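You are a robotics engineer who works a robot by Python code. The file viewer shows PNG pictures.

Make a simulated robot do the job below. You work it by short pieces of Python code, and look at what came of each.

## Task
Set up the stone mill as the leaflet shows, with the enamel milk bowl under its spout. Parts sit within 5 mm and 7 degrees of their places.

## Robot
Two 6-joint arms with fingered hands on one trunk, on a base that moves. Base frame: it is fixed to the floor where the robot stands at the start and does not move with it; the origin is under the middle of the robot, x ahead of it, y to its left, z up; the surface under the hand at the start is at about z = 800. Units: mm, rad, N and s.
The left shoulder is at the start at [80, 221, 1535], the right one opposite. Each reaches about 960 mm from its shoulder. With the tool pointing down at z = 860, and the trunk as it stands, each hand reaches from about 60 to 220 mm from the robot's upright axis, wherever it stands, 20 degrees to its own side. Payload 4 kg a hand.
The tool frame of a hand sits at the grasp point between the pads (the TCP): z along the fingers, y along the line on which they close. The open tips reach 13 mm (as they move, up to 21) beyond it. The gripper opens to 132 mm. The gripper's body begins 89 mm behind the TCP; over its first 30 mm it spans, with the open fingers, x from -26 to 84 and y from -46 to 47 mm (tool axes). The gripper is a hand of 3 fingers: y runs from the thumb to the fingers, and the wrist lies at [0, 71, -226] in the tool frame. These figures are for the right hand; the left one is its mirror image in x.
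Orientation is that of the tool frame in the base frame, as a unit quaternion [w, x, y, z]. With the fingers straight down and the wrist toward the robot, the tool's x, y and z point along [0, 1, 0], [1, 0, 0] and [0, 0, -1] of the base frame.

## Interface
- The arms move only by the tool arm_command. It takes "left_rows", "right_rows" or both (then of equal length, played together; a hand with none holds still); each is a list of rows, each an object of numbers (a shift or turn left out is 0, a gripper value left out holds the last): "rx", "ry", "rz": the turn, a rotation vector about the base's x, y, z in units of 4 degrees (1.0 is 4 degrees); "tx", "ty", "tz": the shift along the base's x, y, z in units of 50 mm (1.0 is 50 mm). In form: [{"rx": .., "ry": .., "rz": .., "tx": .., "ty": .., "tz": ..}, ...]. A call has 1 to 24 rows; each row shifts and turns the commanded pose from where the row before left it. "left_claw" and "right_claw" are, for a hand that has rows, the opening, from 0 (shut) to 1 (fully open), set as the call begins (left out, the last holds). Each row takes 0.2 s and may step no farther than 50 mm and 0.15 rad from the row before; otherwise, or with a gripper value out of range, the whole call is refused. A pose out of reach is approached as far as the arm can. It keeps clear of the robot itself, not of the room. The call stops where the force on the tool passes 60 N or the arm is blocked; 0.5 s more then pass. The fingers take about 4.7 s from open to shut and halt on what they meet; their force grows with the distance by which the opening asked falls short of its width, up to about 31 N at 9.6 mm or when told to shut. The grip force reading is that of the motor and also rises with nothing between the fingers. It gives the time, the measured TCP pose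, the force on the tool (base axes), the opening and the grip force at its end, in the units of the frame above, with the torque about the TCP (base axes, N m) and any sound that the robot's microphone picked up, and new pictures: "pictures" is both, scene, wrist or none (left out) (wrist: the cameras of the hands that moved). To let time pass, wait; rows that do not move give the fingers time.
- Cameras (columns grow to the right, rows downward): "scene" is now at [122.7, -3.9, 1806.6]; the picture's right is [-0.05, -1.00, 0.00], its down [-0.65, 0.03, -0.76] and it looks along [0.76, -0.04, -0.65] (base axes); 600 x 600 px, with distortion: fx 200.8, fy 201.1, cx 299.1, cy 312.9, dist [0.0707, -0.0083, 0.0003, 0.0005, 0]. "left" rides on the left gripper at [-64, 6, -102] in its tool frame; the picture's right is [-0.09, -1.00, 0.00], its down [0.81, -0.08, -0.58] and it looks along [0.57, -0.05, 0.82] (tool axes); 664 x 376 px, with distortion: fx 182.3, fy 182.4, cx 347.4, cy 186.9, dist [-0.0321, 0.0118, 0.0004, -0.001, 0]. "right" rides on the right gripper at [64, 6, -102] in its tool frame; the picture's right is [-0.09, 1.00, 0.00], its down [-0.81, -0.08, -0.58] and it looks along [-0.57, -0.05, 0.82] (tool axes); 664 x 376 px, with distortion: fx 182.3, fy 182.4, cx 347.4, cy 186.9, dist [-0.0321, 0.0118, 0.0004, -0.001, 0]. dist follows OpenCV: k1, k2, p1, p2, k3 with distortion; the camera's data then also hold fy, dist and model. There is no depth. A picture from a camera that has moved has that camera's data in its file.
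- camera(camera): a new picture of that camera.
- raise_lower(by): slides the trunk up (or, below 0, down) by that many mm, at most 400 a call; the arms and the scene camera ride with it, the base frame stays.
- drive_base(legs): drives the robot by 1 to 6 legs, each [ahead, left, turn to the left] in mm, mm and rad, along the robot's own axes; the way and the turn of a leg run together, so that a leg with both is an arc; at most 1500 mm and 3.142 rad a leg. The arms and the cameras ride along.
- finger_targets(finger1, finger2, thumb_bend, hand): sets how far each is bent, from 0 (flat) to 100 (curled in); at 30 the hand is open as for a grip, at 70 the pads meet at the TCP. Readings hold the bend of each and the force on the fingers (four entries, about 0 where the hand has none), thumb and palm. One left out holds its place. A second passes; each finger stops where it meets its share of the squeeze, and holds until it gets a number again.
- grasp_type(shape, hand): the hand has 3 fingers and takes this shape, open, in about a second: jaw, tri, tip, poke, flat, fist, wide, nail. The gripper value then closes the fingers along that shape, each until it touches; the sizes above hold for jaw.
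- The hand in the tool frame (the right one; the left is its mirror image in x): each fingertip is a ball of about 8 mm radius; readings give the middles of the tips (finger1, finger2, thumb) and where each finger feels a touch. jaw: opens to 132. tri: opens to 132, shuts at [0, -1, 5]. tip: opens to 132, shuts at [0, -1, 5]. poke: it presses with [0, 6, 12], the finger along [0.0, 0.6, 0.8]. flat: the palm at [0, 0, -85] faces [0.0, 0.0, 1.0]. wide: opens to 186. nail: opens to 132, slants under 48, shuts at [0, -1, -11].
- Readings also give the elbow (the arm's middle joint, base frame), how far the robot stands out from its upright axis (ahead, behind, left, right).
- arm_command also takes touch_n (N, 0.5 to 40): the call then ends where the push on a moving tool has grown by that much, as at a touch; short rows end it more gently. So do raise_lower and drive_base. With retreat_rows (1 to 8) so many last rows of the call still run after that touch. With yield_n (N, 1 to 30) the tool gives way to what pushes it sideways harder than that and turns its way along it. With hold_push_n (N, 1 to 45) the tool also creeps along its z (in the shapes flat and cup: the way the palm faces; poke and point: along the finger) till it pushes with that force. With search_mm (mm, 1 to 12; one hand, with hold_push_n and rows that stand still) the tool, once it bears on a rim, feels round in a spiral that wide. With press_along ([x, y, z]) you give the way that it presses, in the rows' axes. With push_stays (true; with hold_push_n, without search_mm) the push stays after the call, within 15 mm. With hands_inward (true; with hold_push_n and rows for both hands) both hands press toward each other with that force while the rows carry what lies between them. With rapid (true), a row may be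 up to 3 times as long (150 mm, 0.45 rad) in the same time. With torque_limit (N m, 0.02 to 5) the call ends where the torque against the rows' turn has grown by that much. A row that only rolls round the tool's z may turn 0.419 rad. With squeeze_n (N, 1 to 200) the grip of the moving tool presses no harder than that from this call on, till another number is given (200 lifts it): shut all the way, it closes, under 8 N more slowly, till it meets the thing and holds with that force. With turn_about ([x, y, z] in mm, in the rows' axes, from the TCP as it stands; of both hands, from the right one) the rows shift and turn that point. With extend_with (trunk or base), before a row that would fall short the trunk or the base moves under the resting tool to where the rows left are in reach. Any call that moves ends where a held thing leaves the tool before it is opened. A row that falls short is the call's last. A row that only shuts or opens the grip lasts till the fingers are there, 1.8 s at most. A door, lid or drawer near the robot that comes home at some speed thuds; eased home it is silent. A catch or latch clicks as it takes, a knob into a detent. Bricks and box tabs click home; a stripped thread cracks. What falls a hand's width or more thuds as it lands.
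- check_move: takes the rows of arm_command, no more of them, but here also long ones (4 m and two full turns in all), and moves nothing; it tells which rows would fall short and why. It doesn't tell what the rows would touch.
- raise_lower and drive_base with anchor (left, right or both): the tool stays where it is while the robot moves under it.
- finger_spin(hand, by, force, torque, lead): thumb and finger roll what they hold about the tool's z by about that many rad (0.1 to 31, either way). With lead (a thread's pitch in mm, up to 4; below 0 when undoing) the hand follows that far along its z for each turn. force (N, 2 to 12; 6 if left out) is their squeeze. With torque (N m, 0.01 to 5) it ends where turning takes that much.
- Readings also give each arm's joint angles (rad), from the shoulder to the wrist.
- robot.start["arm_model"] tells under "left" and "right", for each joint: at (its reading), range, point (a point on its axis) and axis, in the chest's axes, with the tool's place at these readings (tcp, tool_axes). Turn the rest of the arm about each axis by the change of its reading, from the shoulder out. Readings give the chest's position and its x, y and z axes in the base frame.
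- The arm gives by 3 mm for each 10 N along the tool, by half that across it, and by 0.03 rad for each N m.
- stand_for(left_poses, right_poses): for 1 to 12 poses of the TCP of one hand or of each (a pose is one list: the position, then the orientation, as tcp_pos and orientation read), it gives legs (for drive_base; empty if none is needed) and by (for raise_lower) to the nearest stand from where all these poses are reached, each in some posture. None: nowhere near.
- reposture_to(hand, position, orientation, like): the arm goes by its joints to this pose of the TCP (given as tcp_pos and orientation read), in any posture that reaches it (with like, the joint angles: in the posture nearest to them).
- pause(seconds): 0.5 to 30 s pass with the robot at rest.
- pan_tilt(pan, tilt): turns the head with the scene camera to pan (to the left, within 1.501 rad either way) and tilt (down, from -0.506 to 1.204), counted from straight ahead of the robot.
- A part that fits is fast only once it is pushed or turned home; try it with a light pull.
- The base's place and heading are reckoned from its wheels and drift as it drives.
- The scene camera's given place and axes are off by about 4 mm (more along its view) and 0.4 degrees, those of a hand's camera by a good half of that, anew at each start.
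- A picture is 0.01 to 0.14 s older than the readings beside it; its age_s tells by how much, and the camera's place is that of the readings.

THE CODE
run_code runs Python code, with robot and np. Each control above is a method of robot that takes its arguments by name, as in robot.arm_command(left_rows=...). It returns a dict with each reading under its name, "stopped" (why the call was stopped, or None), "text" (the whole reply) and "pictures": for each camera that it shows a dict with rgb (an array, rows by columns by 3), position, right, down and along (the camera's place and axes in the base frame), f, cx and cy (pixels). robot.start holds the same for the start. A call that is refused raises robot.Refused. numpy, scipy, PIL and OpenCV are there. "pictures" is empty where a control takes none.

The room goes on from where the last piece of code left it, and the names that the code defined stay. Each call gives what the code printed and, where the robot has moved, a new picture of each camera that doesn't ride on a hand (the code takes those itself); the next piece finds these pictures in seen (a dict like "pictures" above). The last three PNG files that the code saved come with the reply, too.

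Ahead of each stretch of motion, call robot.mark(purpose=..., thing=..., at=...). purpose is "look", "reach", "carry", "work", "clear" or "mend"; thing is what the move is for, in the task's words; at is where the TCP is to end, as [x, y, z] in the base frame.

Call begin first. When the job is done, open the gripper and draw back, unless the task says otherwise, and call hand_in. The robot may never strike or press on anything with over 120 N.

Request:
begin()

```text
The code runs in /workdir/runs/start0.
time: 0.0
left_tcp_pos: [727.5, 220.9, 1003.7]
left_orientation: [0.174, 0.685, 0.686, 0.175]
left_contact_force: [-0.3, 0.3, 1.6]
left_torque: [0.01, 0.0, 0.0]
left_grip_width: 131.7
left_gripper_force: 0.0
left_shape: jaw
left_bend: [30.0, 30.0, 30.0]
left_finger forces: [0.1, 0.0, 0.0, 0.1, 0.1, 0.0]
left_fingertips: [[-12.4, 74.4, 4.5], [12.0, 73.9, 4.3], [0.2, -74.9, 4.2]]
left_joint angles: [0.0, 0.639, 0.0, 0.991, 0.0, -1.826, 0.0]
left_elbow: [335.2, 222.0, 1256.8]
right_tcp_pos: [655.1, -195.2, 984.5]
right_orientation: [0.0, 0.707, 0.707, 0.0]
right_contact_force: [0.4, 0.2, -0.3]
right_torque: [-0.01, 0.0, 0.03]
right_grip_width: 132.0
right_gripper_force: 0.0
right_shape: jaw
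right_bend: [30.0, 30.0, 30.0]
right_finger forces: [0.0, 0.0, 0.0, 0.0, 0.0, 0.0]
right_fingertips: [[12.1, 74.0, 4.7], [-11.9, 74.1, 4.9], [0.6, -75.2, 3.8]]
right_joint angles: [-0.04, 0.902, 0.0, 0.426, 0.03, -2.025, 0.044]
right_elbow: [397.9, -207.8, 1332.5]
trunk travel left (down, up): [-787.0, 53.0]
robot x, y, heading: [-2.8, 0.7, -0.0]
stands out: [807.0, 290.0, 293.0, 295.0]
chest position: [6.0, 1.0, 1534.7]
chest axes: [[1.0, 0.0, -0.0039], [0.0, 1.0, -0.0001], [0.0039, 0.0001, 1.0]]
head pan, tilt: [-0.047, 0.703]
at 0 s; pictures: scene
```

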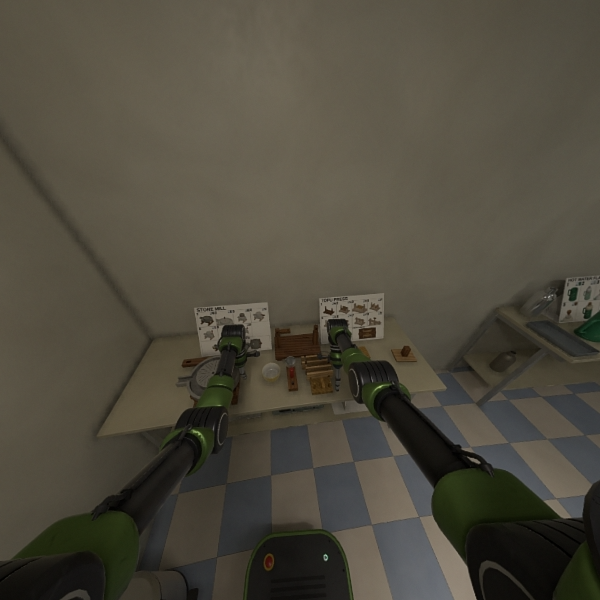

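```python
from PIL import Image
import cv2
print(robot.start.keys())
print(robot.start["arm_model"])
pics={}
for c in ["scene","left","right"]:
    r=robot.camera(camera=c)
    p=r["pictures"][c]; pics[c]=p
    print(c,{k:v for k,v in p.items() if k!="rgb"})
def save(p,name,box=None,s=1):
    im=Image.fromarray(p["rgb"] if isinstance(p,dict) else p)
    if box: im=im.crop(box)
    im=im.resize((int(im.width*s),int(im.height*s)),Image.LANCZOS); im.save(name)
save(pics["scene"],"a.png",(140,270,440,450),5)
save(pics["left"],"b.png",None,2.4)
save(pics["right"],"c.png",None,2.4)
```

```text
dict_keys(['stopped', 'text', 'time', 'left_tcp_pos', 'left_orientation', 'left_contact_force', 'left_torque', 'left_grip_width', 'left_gripper_force', 'left_shape', 'left_bend', 'left_finger forces', 'left_fingertips', 'left_joint angles', 'left_elbow', 'right_tcp_pos', 'right_orientation', 'right_contact_force', 'right_torque', 'right_grip_width', 'right_gripper_force', 'right_shape', 'right_bend', 'right_finger forces', 'right_fingertips', 'right_joint angles', 'right_elbow', 'trunk travel left (down, up)', 'robot x, y, heading', 'stands out', 'chest position', 'chest axes', 'head pan, tilt', 'pictures', 'arm_model'])
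{'left': {'at': [0.0, 0.63897, 0.0, 0.99117, 0.0, -1.82544, 0.00035], 'range': [[-1.8675, 1.8675], [-1.15192, 2.16421], [0.0, 0.0], [0.03491, 2.56563], [-2.86234, 2.86234], [-2.00713, 2.00713], [-3.00197, 3.00197]], 'point': [[73.7, 220.7, 104.1], [74.1, 220.7, 0.4], [141.5, 220.7, -89.6], [329.2, 220.7, -277.0], [440.8, 220.8, -307.9], [672.9, 220.8, -293.3], [659.6, 220.8, -362.0]], 'axis': [[-0.0039, -0.0001, 1.0], [0.0, -1.0, -0.0001], [0.0, 0.0, 0.0], [0.0, -1.0, -0.0001], [-0.998, 0.0, -0.063], [0.0, -1.0, 0.0], [0.1905, 0.0, 0.9817]], 'slides': [False, False, False, False, False, False, False], 'tcp': [720.6, 220.8, -524.9], 'tool_axes': [[-0.0004, 1.0, 0.0001], [0.8744, 0.0003, 0.4851], [0.4851, 0.0003, -0.8744]]}, 'right': {'at': [-0.04102, 0.90303, 0.0, 0.42534, 0.02915, -2.02371, 0.04416], 'range': [[-1.8675, 1.8675], [-1.15192, 2.16421], [0.0, 0.0], [0.03491, 2.56563], [-2.86234, 2.86234], [-2.00713, 2.00713], [-3.00197, 3.00197]], 'point': [[73.7, -221.0, 104.0], [74.1, -220.9, 0.4], [162.6, -217.3, -68.9], [392.5, -207.9, -200.8], [489.8, -203.9, -263.5], [715.6, -194.7, -318.4], [671.0, -194.7, -372.3]], 'axis': [[0.0039, 0.0001, -1.0], [0.041, -0.9992, 0.0001], [0.0, 0.0, 0.0], [0.041, -0.9992, 0.0001], [0.9709, 0.0398, -0.2363], [0.0341, -0.999, -0.0282], [-0.6381, 0.0, -0.7699]], 'slides': [False, False, False, False, False, False, False], 'tcp': [646.3, -194.7, -544.5], 'tool_axes': [[0.0, 1.0, 0.0], [1.0, 0.0, 0.0061], [0.0061, 0.0, -1.0]]}}
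scene {'position': array([ 122.7,   -3.9, 1806.6]), 'right': array([-4.680e-02, -9.989e-01,  3.000e-04]), 'down': array([-0.6488,  0.0302, -0.7603]), 'along': array([ 0.7595, -0.0357, -0.6495]), 'f': 200.8, 'cx': 299.1, 'cy': 312.9, 'fy': 201.1, 'dist': array([ 0.0707, -0.0083,  0.0003,  0.0005,  0.    ]), 'model': 'radial', 'age_s': 0.087}
left {'position': array([ 684.7,  157.8, 1097. ]), 'right': array([-0.8743, -0.0934, -0.4762]), 'down': array([-0.3424,  0.8141,  0.469 ]), 'along': array([ 0.3438,  0.5731, -0.7438]), 'f': 182.3, 'cx': 347.4, 'cy': 186.9, 'fy': 182.4, 'dist': array([-0.0321,  0.0118,  0.0004, -0.001 ,  0.    ]), 'model': 'radial', 'age_s': 0.094}
right {'position': array([ 659.8, -131.5, 1086.4]), 'right': array([ 0.9958, -0.0916, -0.0012]), 'down': array([-0.0743, -0.8146,  0.5754]), 'along': array([-0.0537, -0.5729, -0.8179]), 'f': 182.3, 'cx': 347.4, 'cy': 186.9, 'fy': 182.4, 'dist': array([-0.0321,  0.0118,  0.0004, -0.001 ,  0.    ]), 'model': 'radial', 'age_s': 0.107}
at 0 s; pictures: a.png, b.png, c.png
```

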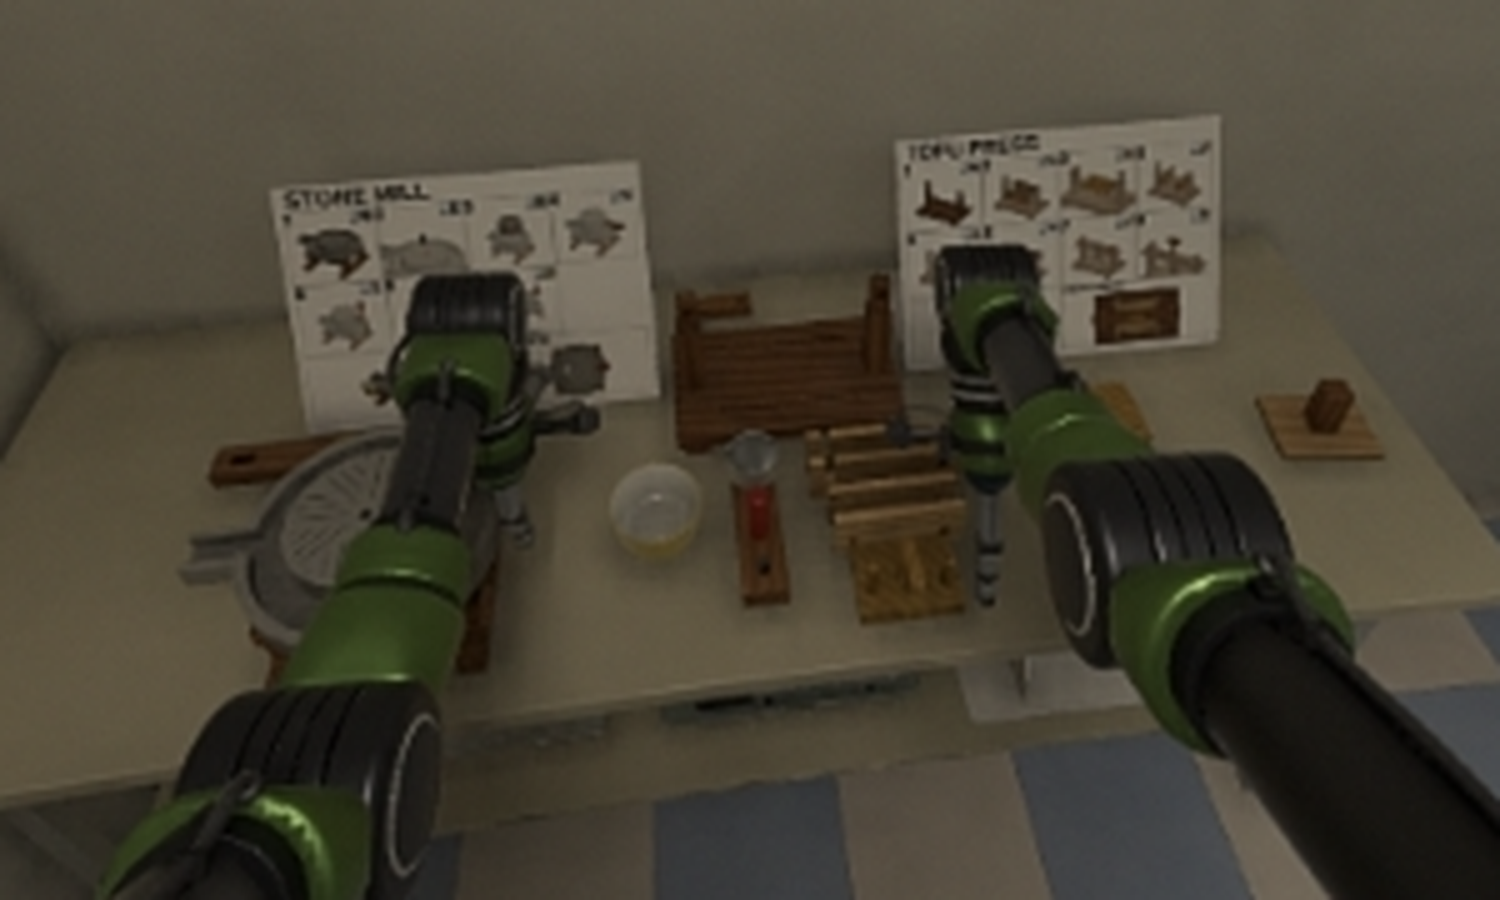

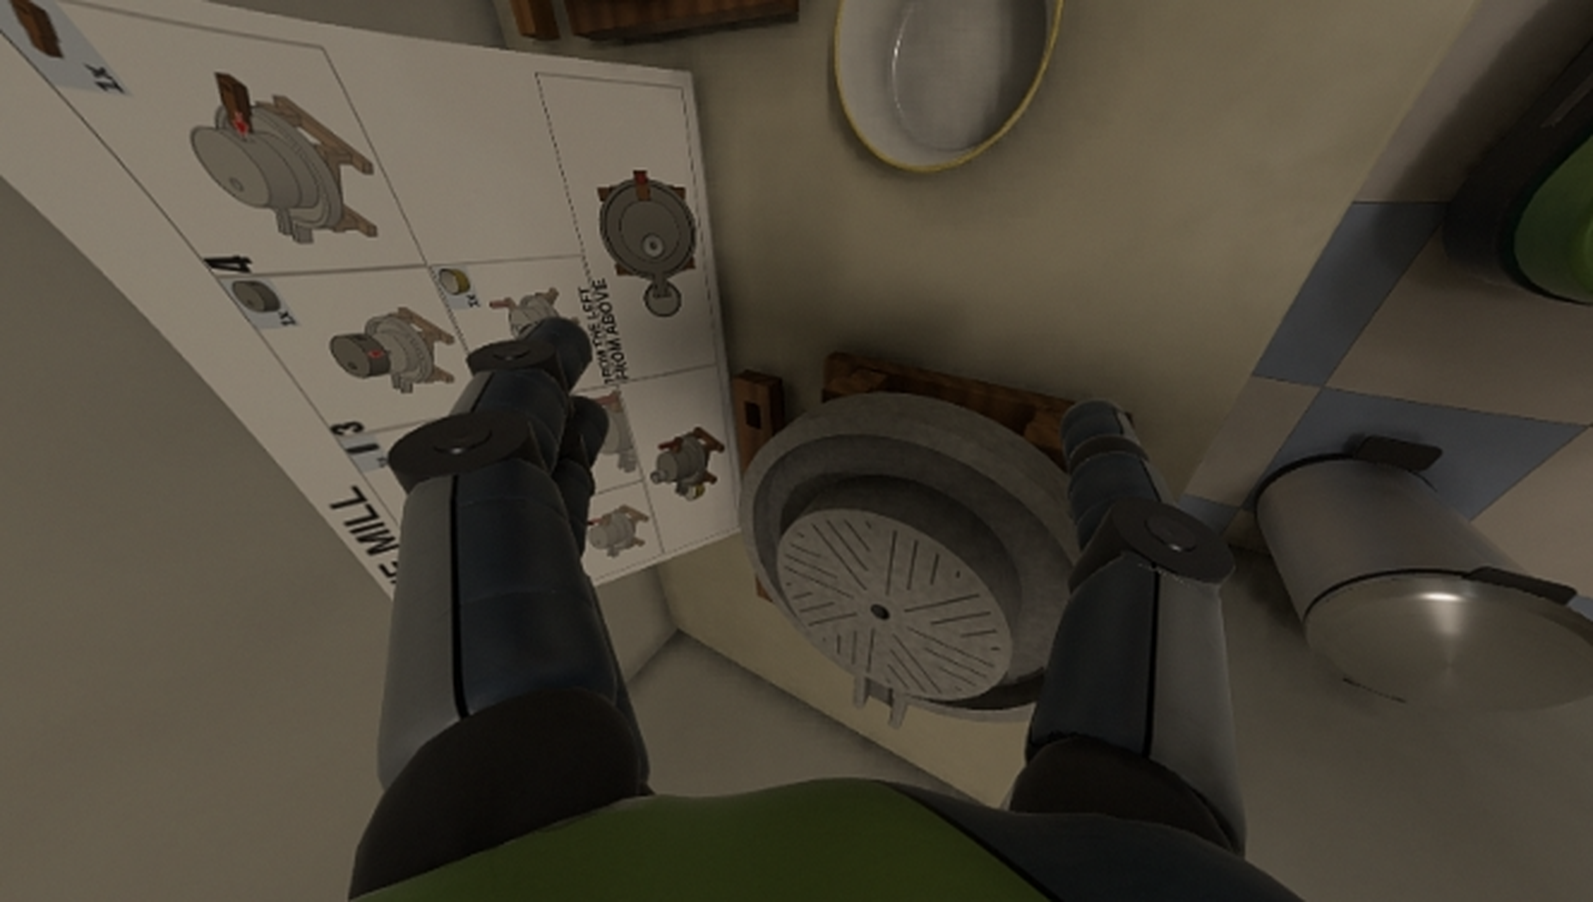

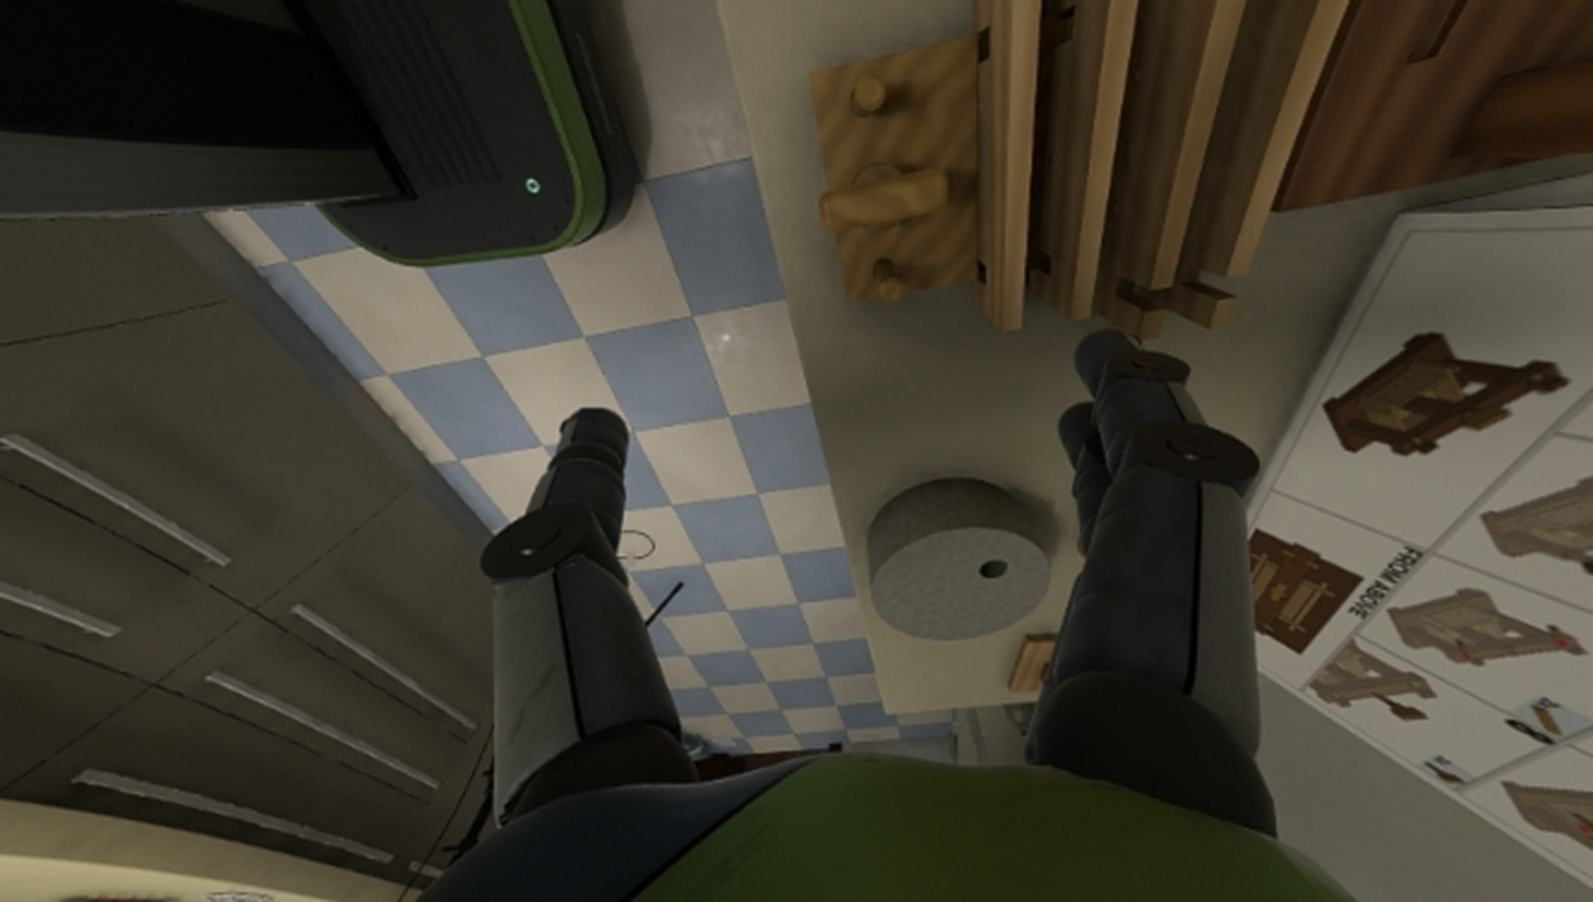

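```python
from scipy.spatial.transform import Rotation as Rot
def Kd(p):
    return np.array([[p["f"],0,p["cx"]],[0,p["fy"],p["cy"]],[0,0,1.]]), np.array(p["dist"],float)
def Rc(p):
    M=np.array([p["right"],p["down"],p["along"]],float).T
    U,S,Vt=np.linalg.svd(M); return U@Vt
def undist(p,uv):
    K,D=Kd(p); uv=np.array(uv,float).reshape(-1,1,2)
    return cv2.undistortPointsIter(uv,K,D,None,None,(cv2.TERM_CRITERIA_COUNT|cv2.TERM_CRITERIA_EPS,100,1e-9)).reshape(-1,2)
def rays(p,uv):
    n=undist(p,uv); d=np.c_[n,np.ones(len(n))]@Rc(p).T
    return d/np.linalg.norm(d,axis=1,keepdims=True)
def onz(p,uv,z):
    d=rays(p,uv); o=np.array(p["position"]); t=(z-o[2])/d[:,2]
    return (o+d*t[:,None]).squeeze()
def proj(p,P):
    P=np.array(P,float); sh=P.shape[:-1]; Q=(P.reshape(-1,3)-p["position"])@Rc(p)
    z=np.maximum(Q[:,2],1e-6); x=Q[:,0]/z; y=Q[:,1]/z
    k1,k2,p1,p2,k3=p["dist"]; r2=x*x+y*y
    f=1+k1*r2+k2*r2*r2+k3*r2**3
    xd=x*f+2*p1*x*y+p2*(r2+2*x*x); yd=y*f+p1*(r2+2*y*y)+2*p2*x*y
    u=p["f"]*xd+p["cx"]; v=p["fy"]*yd+p["cy"]
    bad=(Q[:,2]<=1e-3)|(r2>6.5); u[bad]=-1e4; v[bad]=-1e4
    return np.stack([u,v],-1).reshape(sh+(2,))
def tri(obs):
    A=np.zeros((3,3));b=np.zeros(3);L=[]
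    for p,uv in obs:
        d=rays(p,uv)[0];o=np.array(p["position"]);M=np.eye(3)-np.outer(d,d);A+=M;b+=M@o;L.append((M,o))
    X=np.linalg.solve(A,b); return X,[round(float(np.linalg.norm(M@(X-o))),1) for M,o in L]
def snap(c,n=6):
    acc=0
    for i in range(n):
        p=robot.camera(camera=c)["pictures"][c]; acc=acc+p["rgb"].astype(np.float32)
    p=dict(p); p["rgb"]=np.clip(acc/n+.5,0,255).astype(np.uint8); return p
def bright(im,g=0.7,k=1.25):
    return np.clip(255*np.clip(im/255.*k,0,1)**g,0,255).astype(np.uint8)
def warp(p,P):
    uv=proj(p,P).astype(np.float32)
    return cv2.remap(p["rgb"],uv[...,0],uv[...,1],cv2.INTER_CUBIC)
def virt(p,target,fov=60,W=1200,H=900,up=(0,0,1)):
    o=np.array(p["position"]);a=np.array(target,float)-o;a/=np.linalg.norm(a)
    r=np.cross(a,up);r/=np.linalg.norm(r);d=np.cross(a,r);f=W/2/np.tan(np.radians(fov/2))
    u,v=np.meshgrid(np.arange(W)-W/2,np.arange(H)-H/2)
    P=o+100*(a+u[...,None]/f*r+v[...,None]/f*d)
    return dict(rgb=bright(warp(p,P)),position=o,right=r,down=d,along=a,f=f,fy=f,cx=W/2,cy=H/2,dist=np.zeros(5))
def top(p,x0,x1,y0,y1,z,s=2,grid=50):
    # up = +x, left = +y
    xs=np.arange(x1,x0,-1/s);ys=np.arange(y1,y0,-1/s)
    Y,X=np.meshgrid(ys,xs); im=bright(warp(p,np.stack([X,Y,np.full_like(X,z)],-1))).copy()
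    if grid:
        ov=im.copy()
        for x in np.arange(np.ceil(x0/grid)*grid,x1,grid):
            v=int(round((x1-x)*s));cv2.line(ov,(0,v),(im.shape[1],v),(0,255,255),1);
        for y in np.arange(np.ceil(y0/grid)*grid,y1,grid):
            u=int(round((y1-y)*s));cv2.line(ov,(u,0),(u,im.shape[0]),(0,255,255),1)
        im=cv2.addWeighted(ov,.25,im,.75,0)
        for x in np.arange(np.ceil(x0/grid)*grid,x1,grid): cv2.putText(im,str(int(x)),(2,int((x1-x)*s)-2),0,.45,(0,0,255),1)
        for y in np.arange(np.ceil(y0/grid)*grid,y1,grid): cv2.putText(im,str(int(y)),(int((y1-y)*s)+2,12),0,.45,(0,0,255),1)
    return im
S0=snap("scene");L0=snap("left");R0=snap("right")
print(robot.camera(camera="scene").keys())
vL=virt(L0,[900,280,920],110,1500,1100); save(vL,"a.png")
save(top(S0,400,1050,-700,800,800,1.2,100),"b.png")
save(bright(S0["rgb"]),"c.png",None,2)
```

```text
dict_keys(['stopped', 'text', 'taken', 'pictures'])
at 0 s; pictures: a.png, b.png, c.png
```

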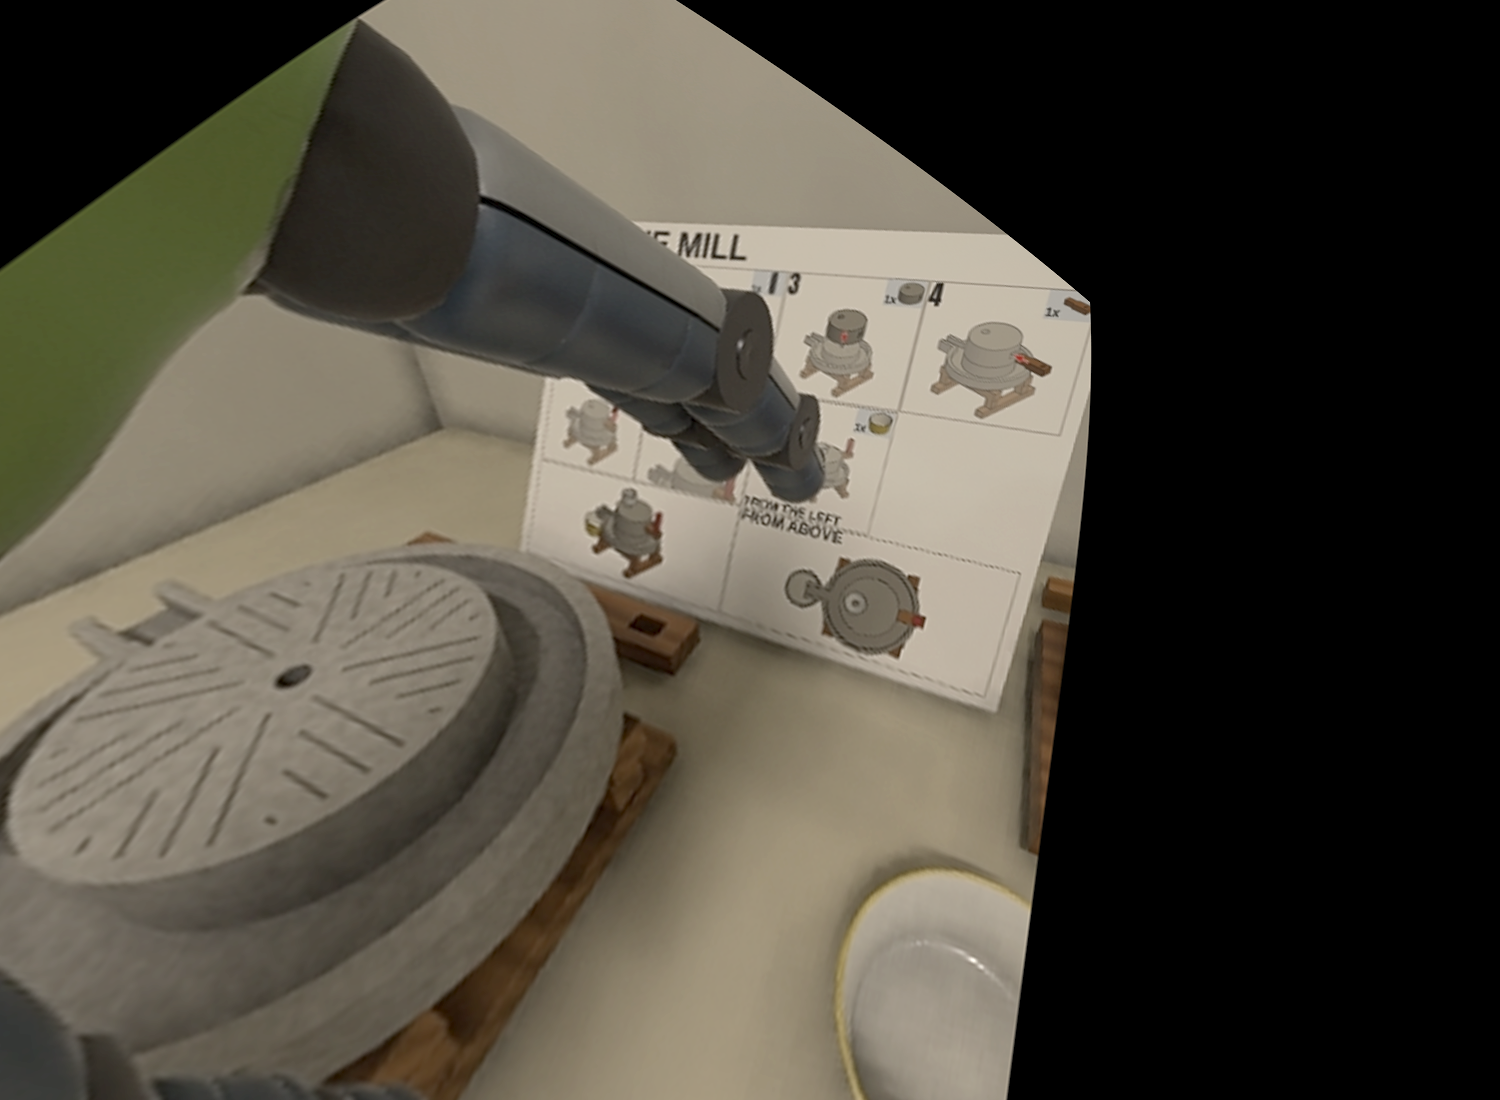

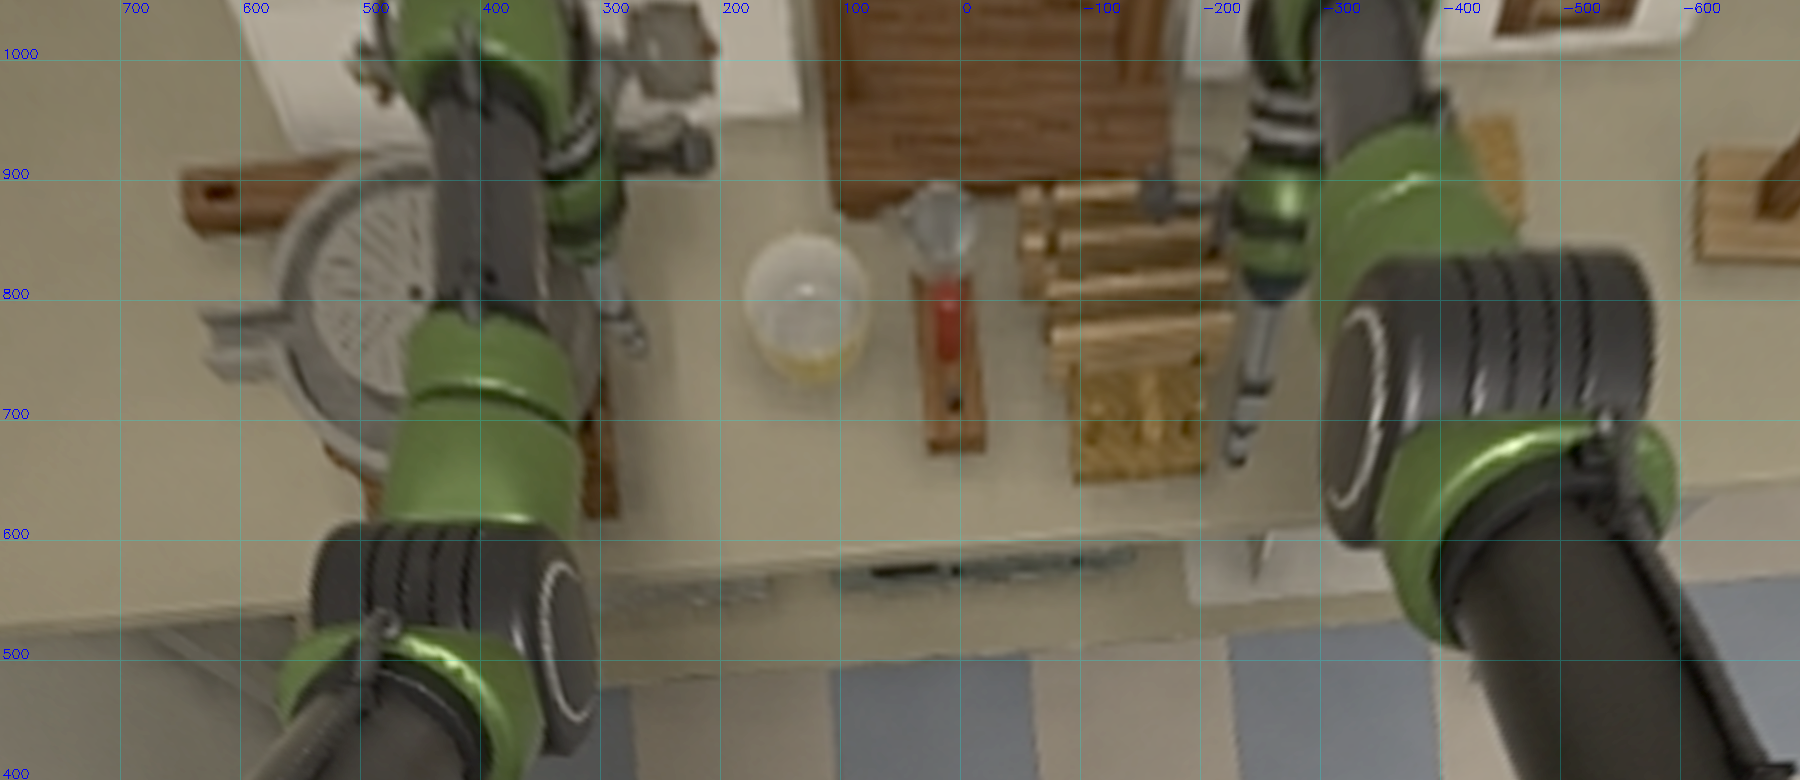

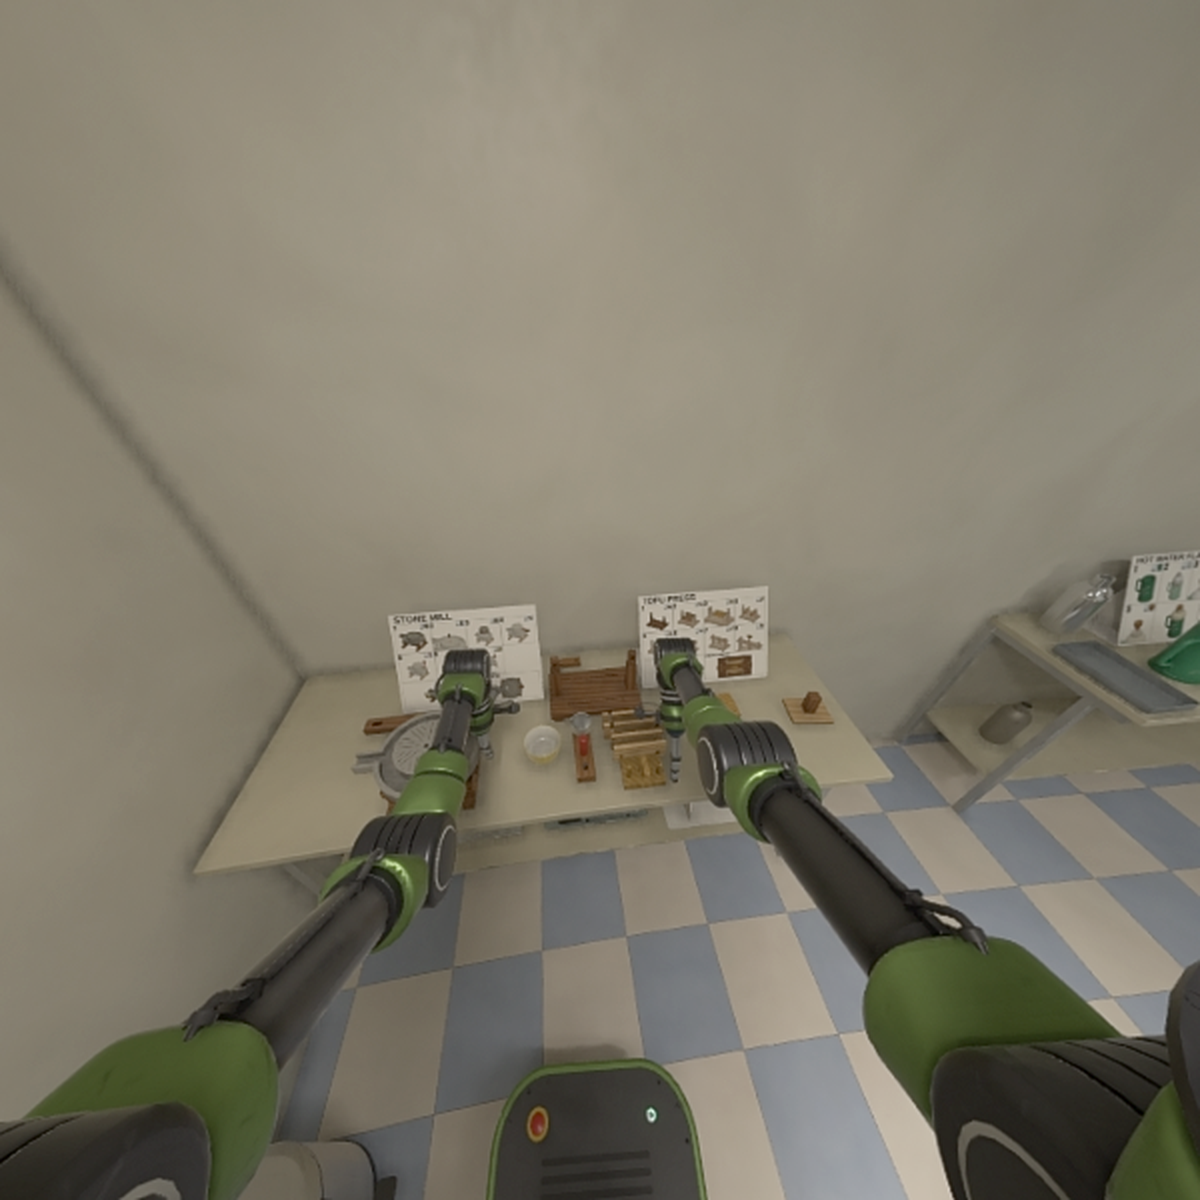

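```python
a=virt(S0,[850,0,820],24,1300,1300); save(a,"a.png")
d=rays(vL,[[900,340]])[0]; b=virt(L0,L0["position"]+300*d,42,1500,900); save(b,"b.png")
c=virt(R0,[900,-400,900],110,1500,1100); save(c,"c.png")
```

```text
at 0 s; pictures: a.png, b.png, c.png
```

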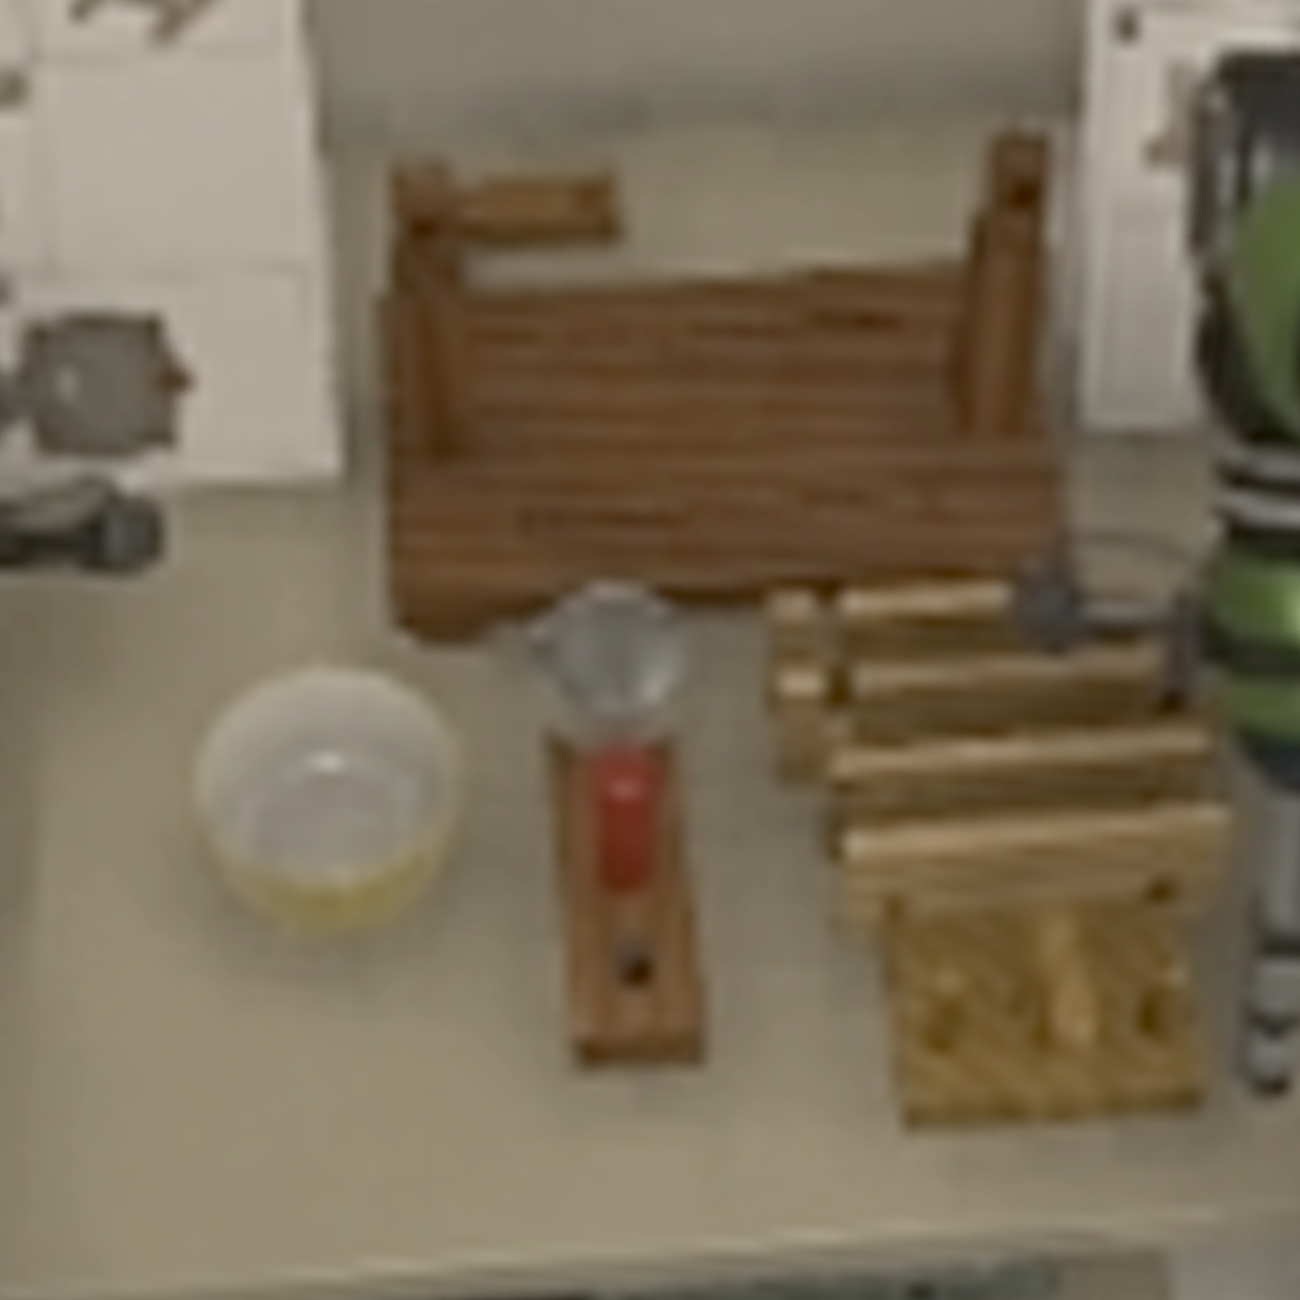

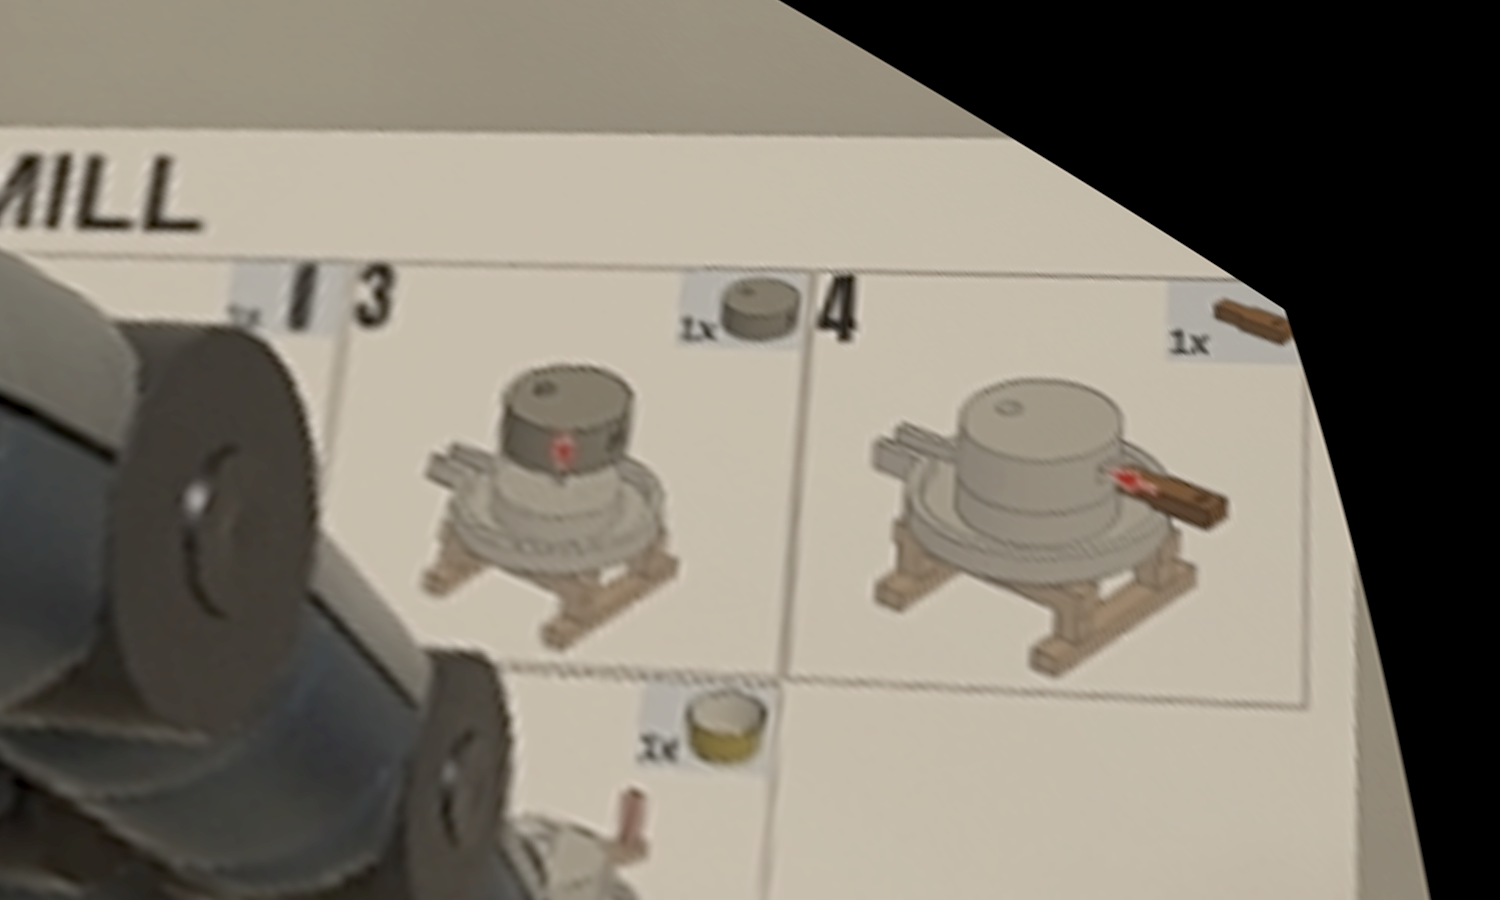

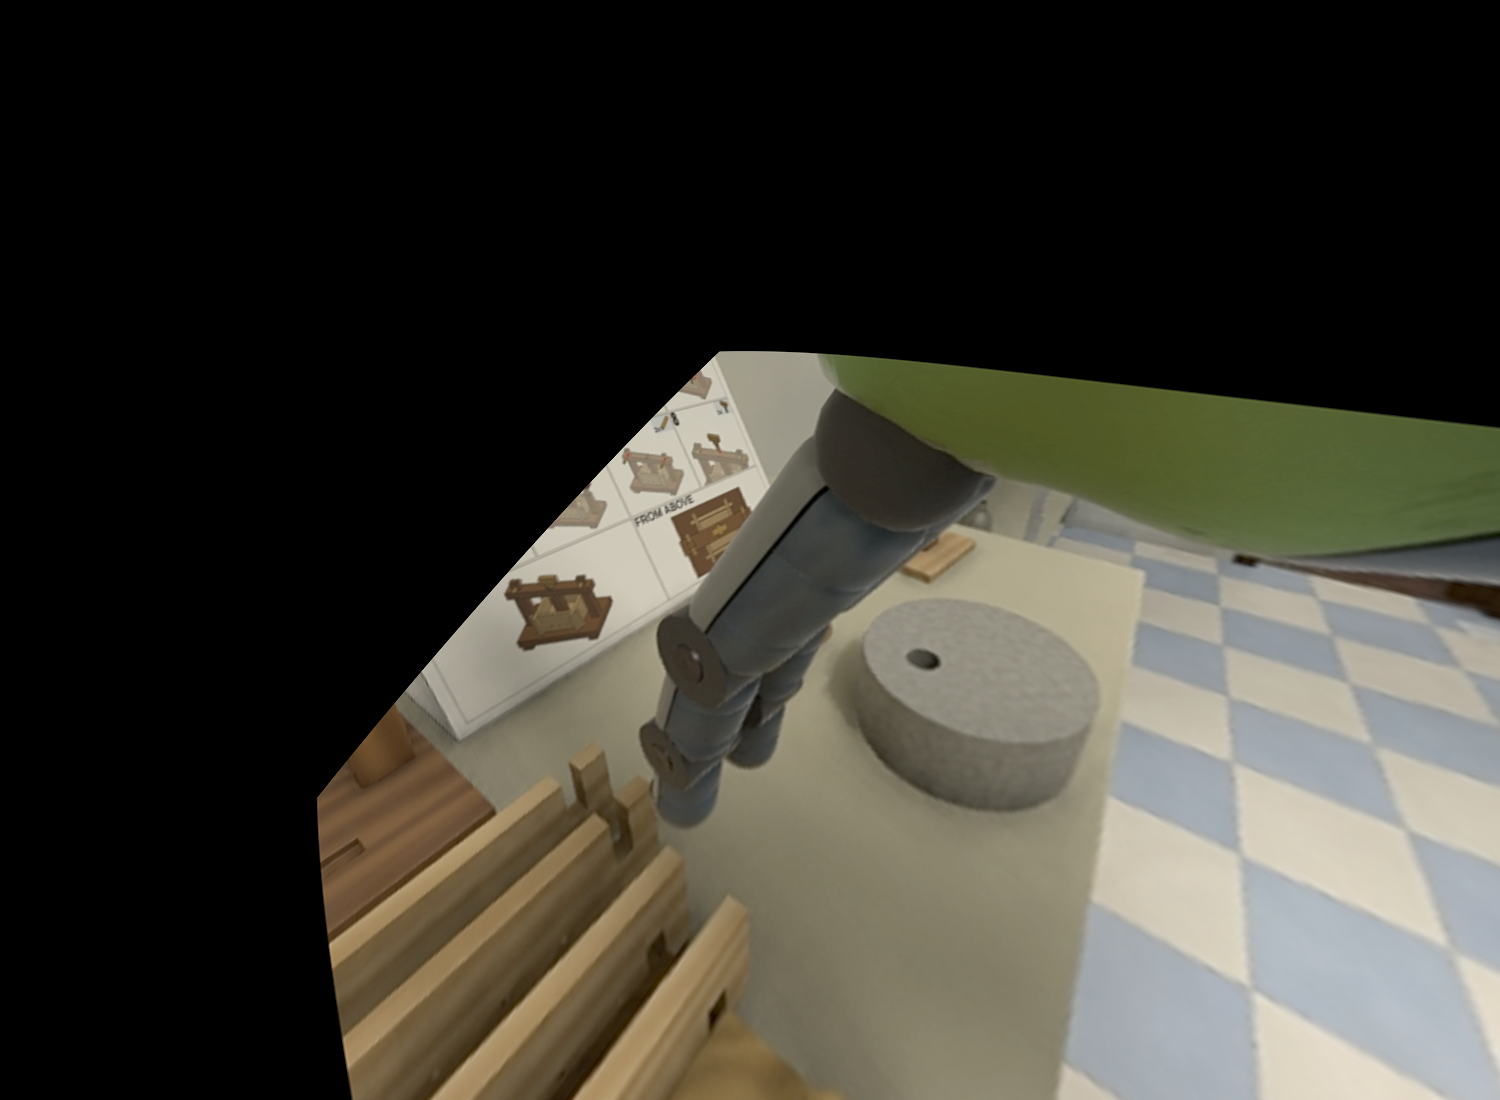

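```python
vR=virt(R0,[730,-400,830],40,1200,1000); save(vR,"a.png")
vB=virt(L0,[720,400,900],75,1400,1100); save(vB,"b.png")
d=rays(vL,[[790,580]])[0]; b=virt(L0,L0["position"]+300*d,58,1600,900); save(b,"c.png")
```

```text
at 0 s; pictures: a.png, b.png, c.png
```

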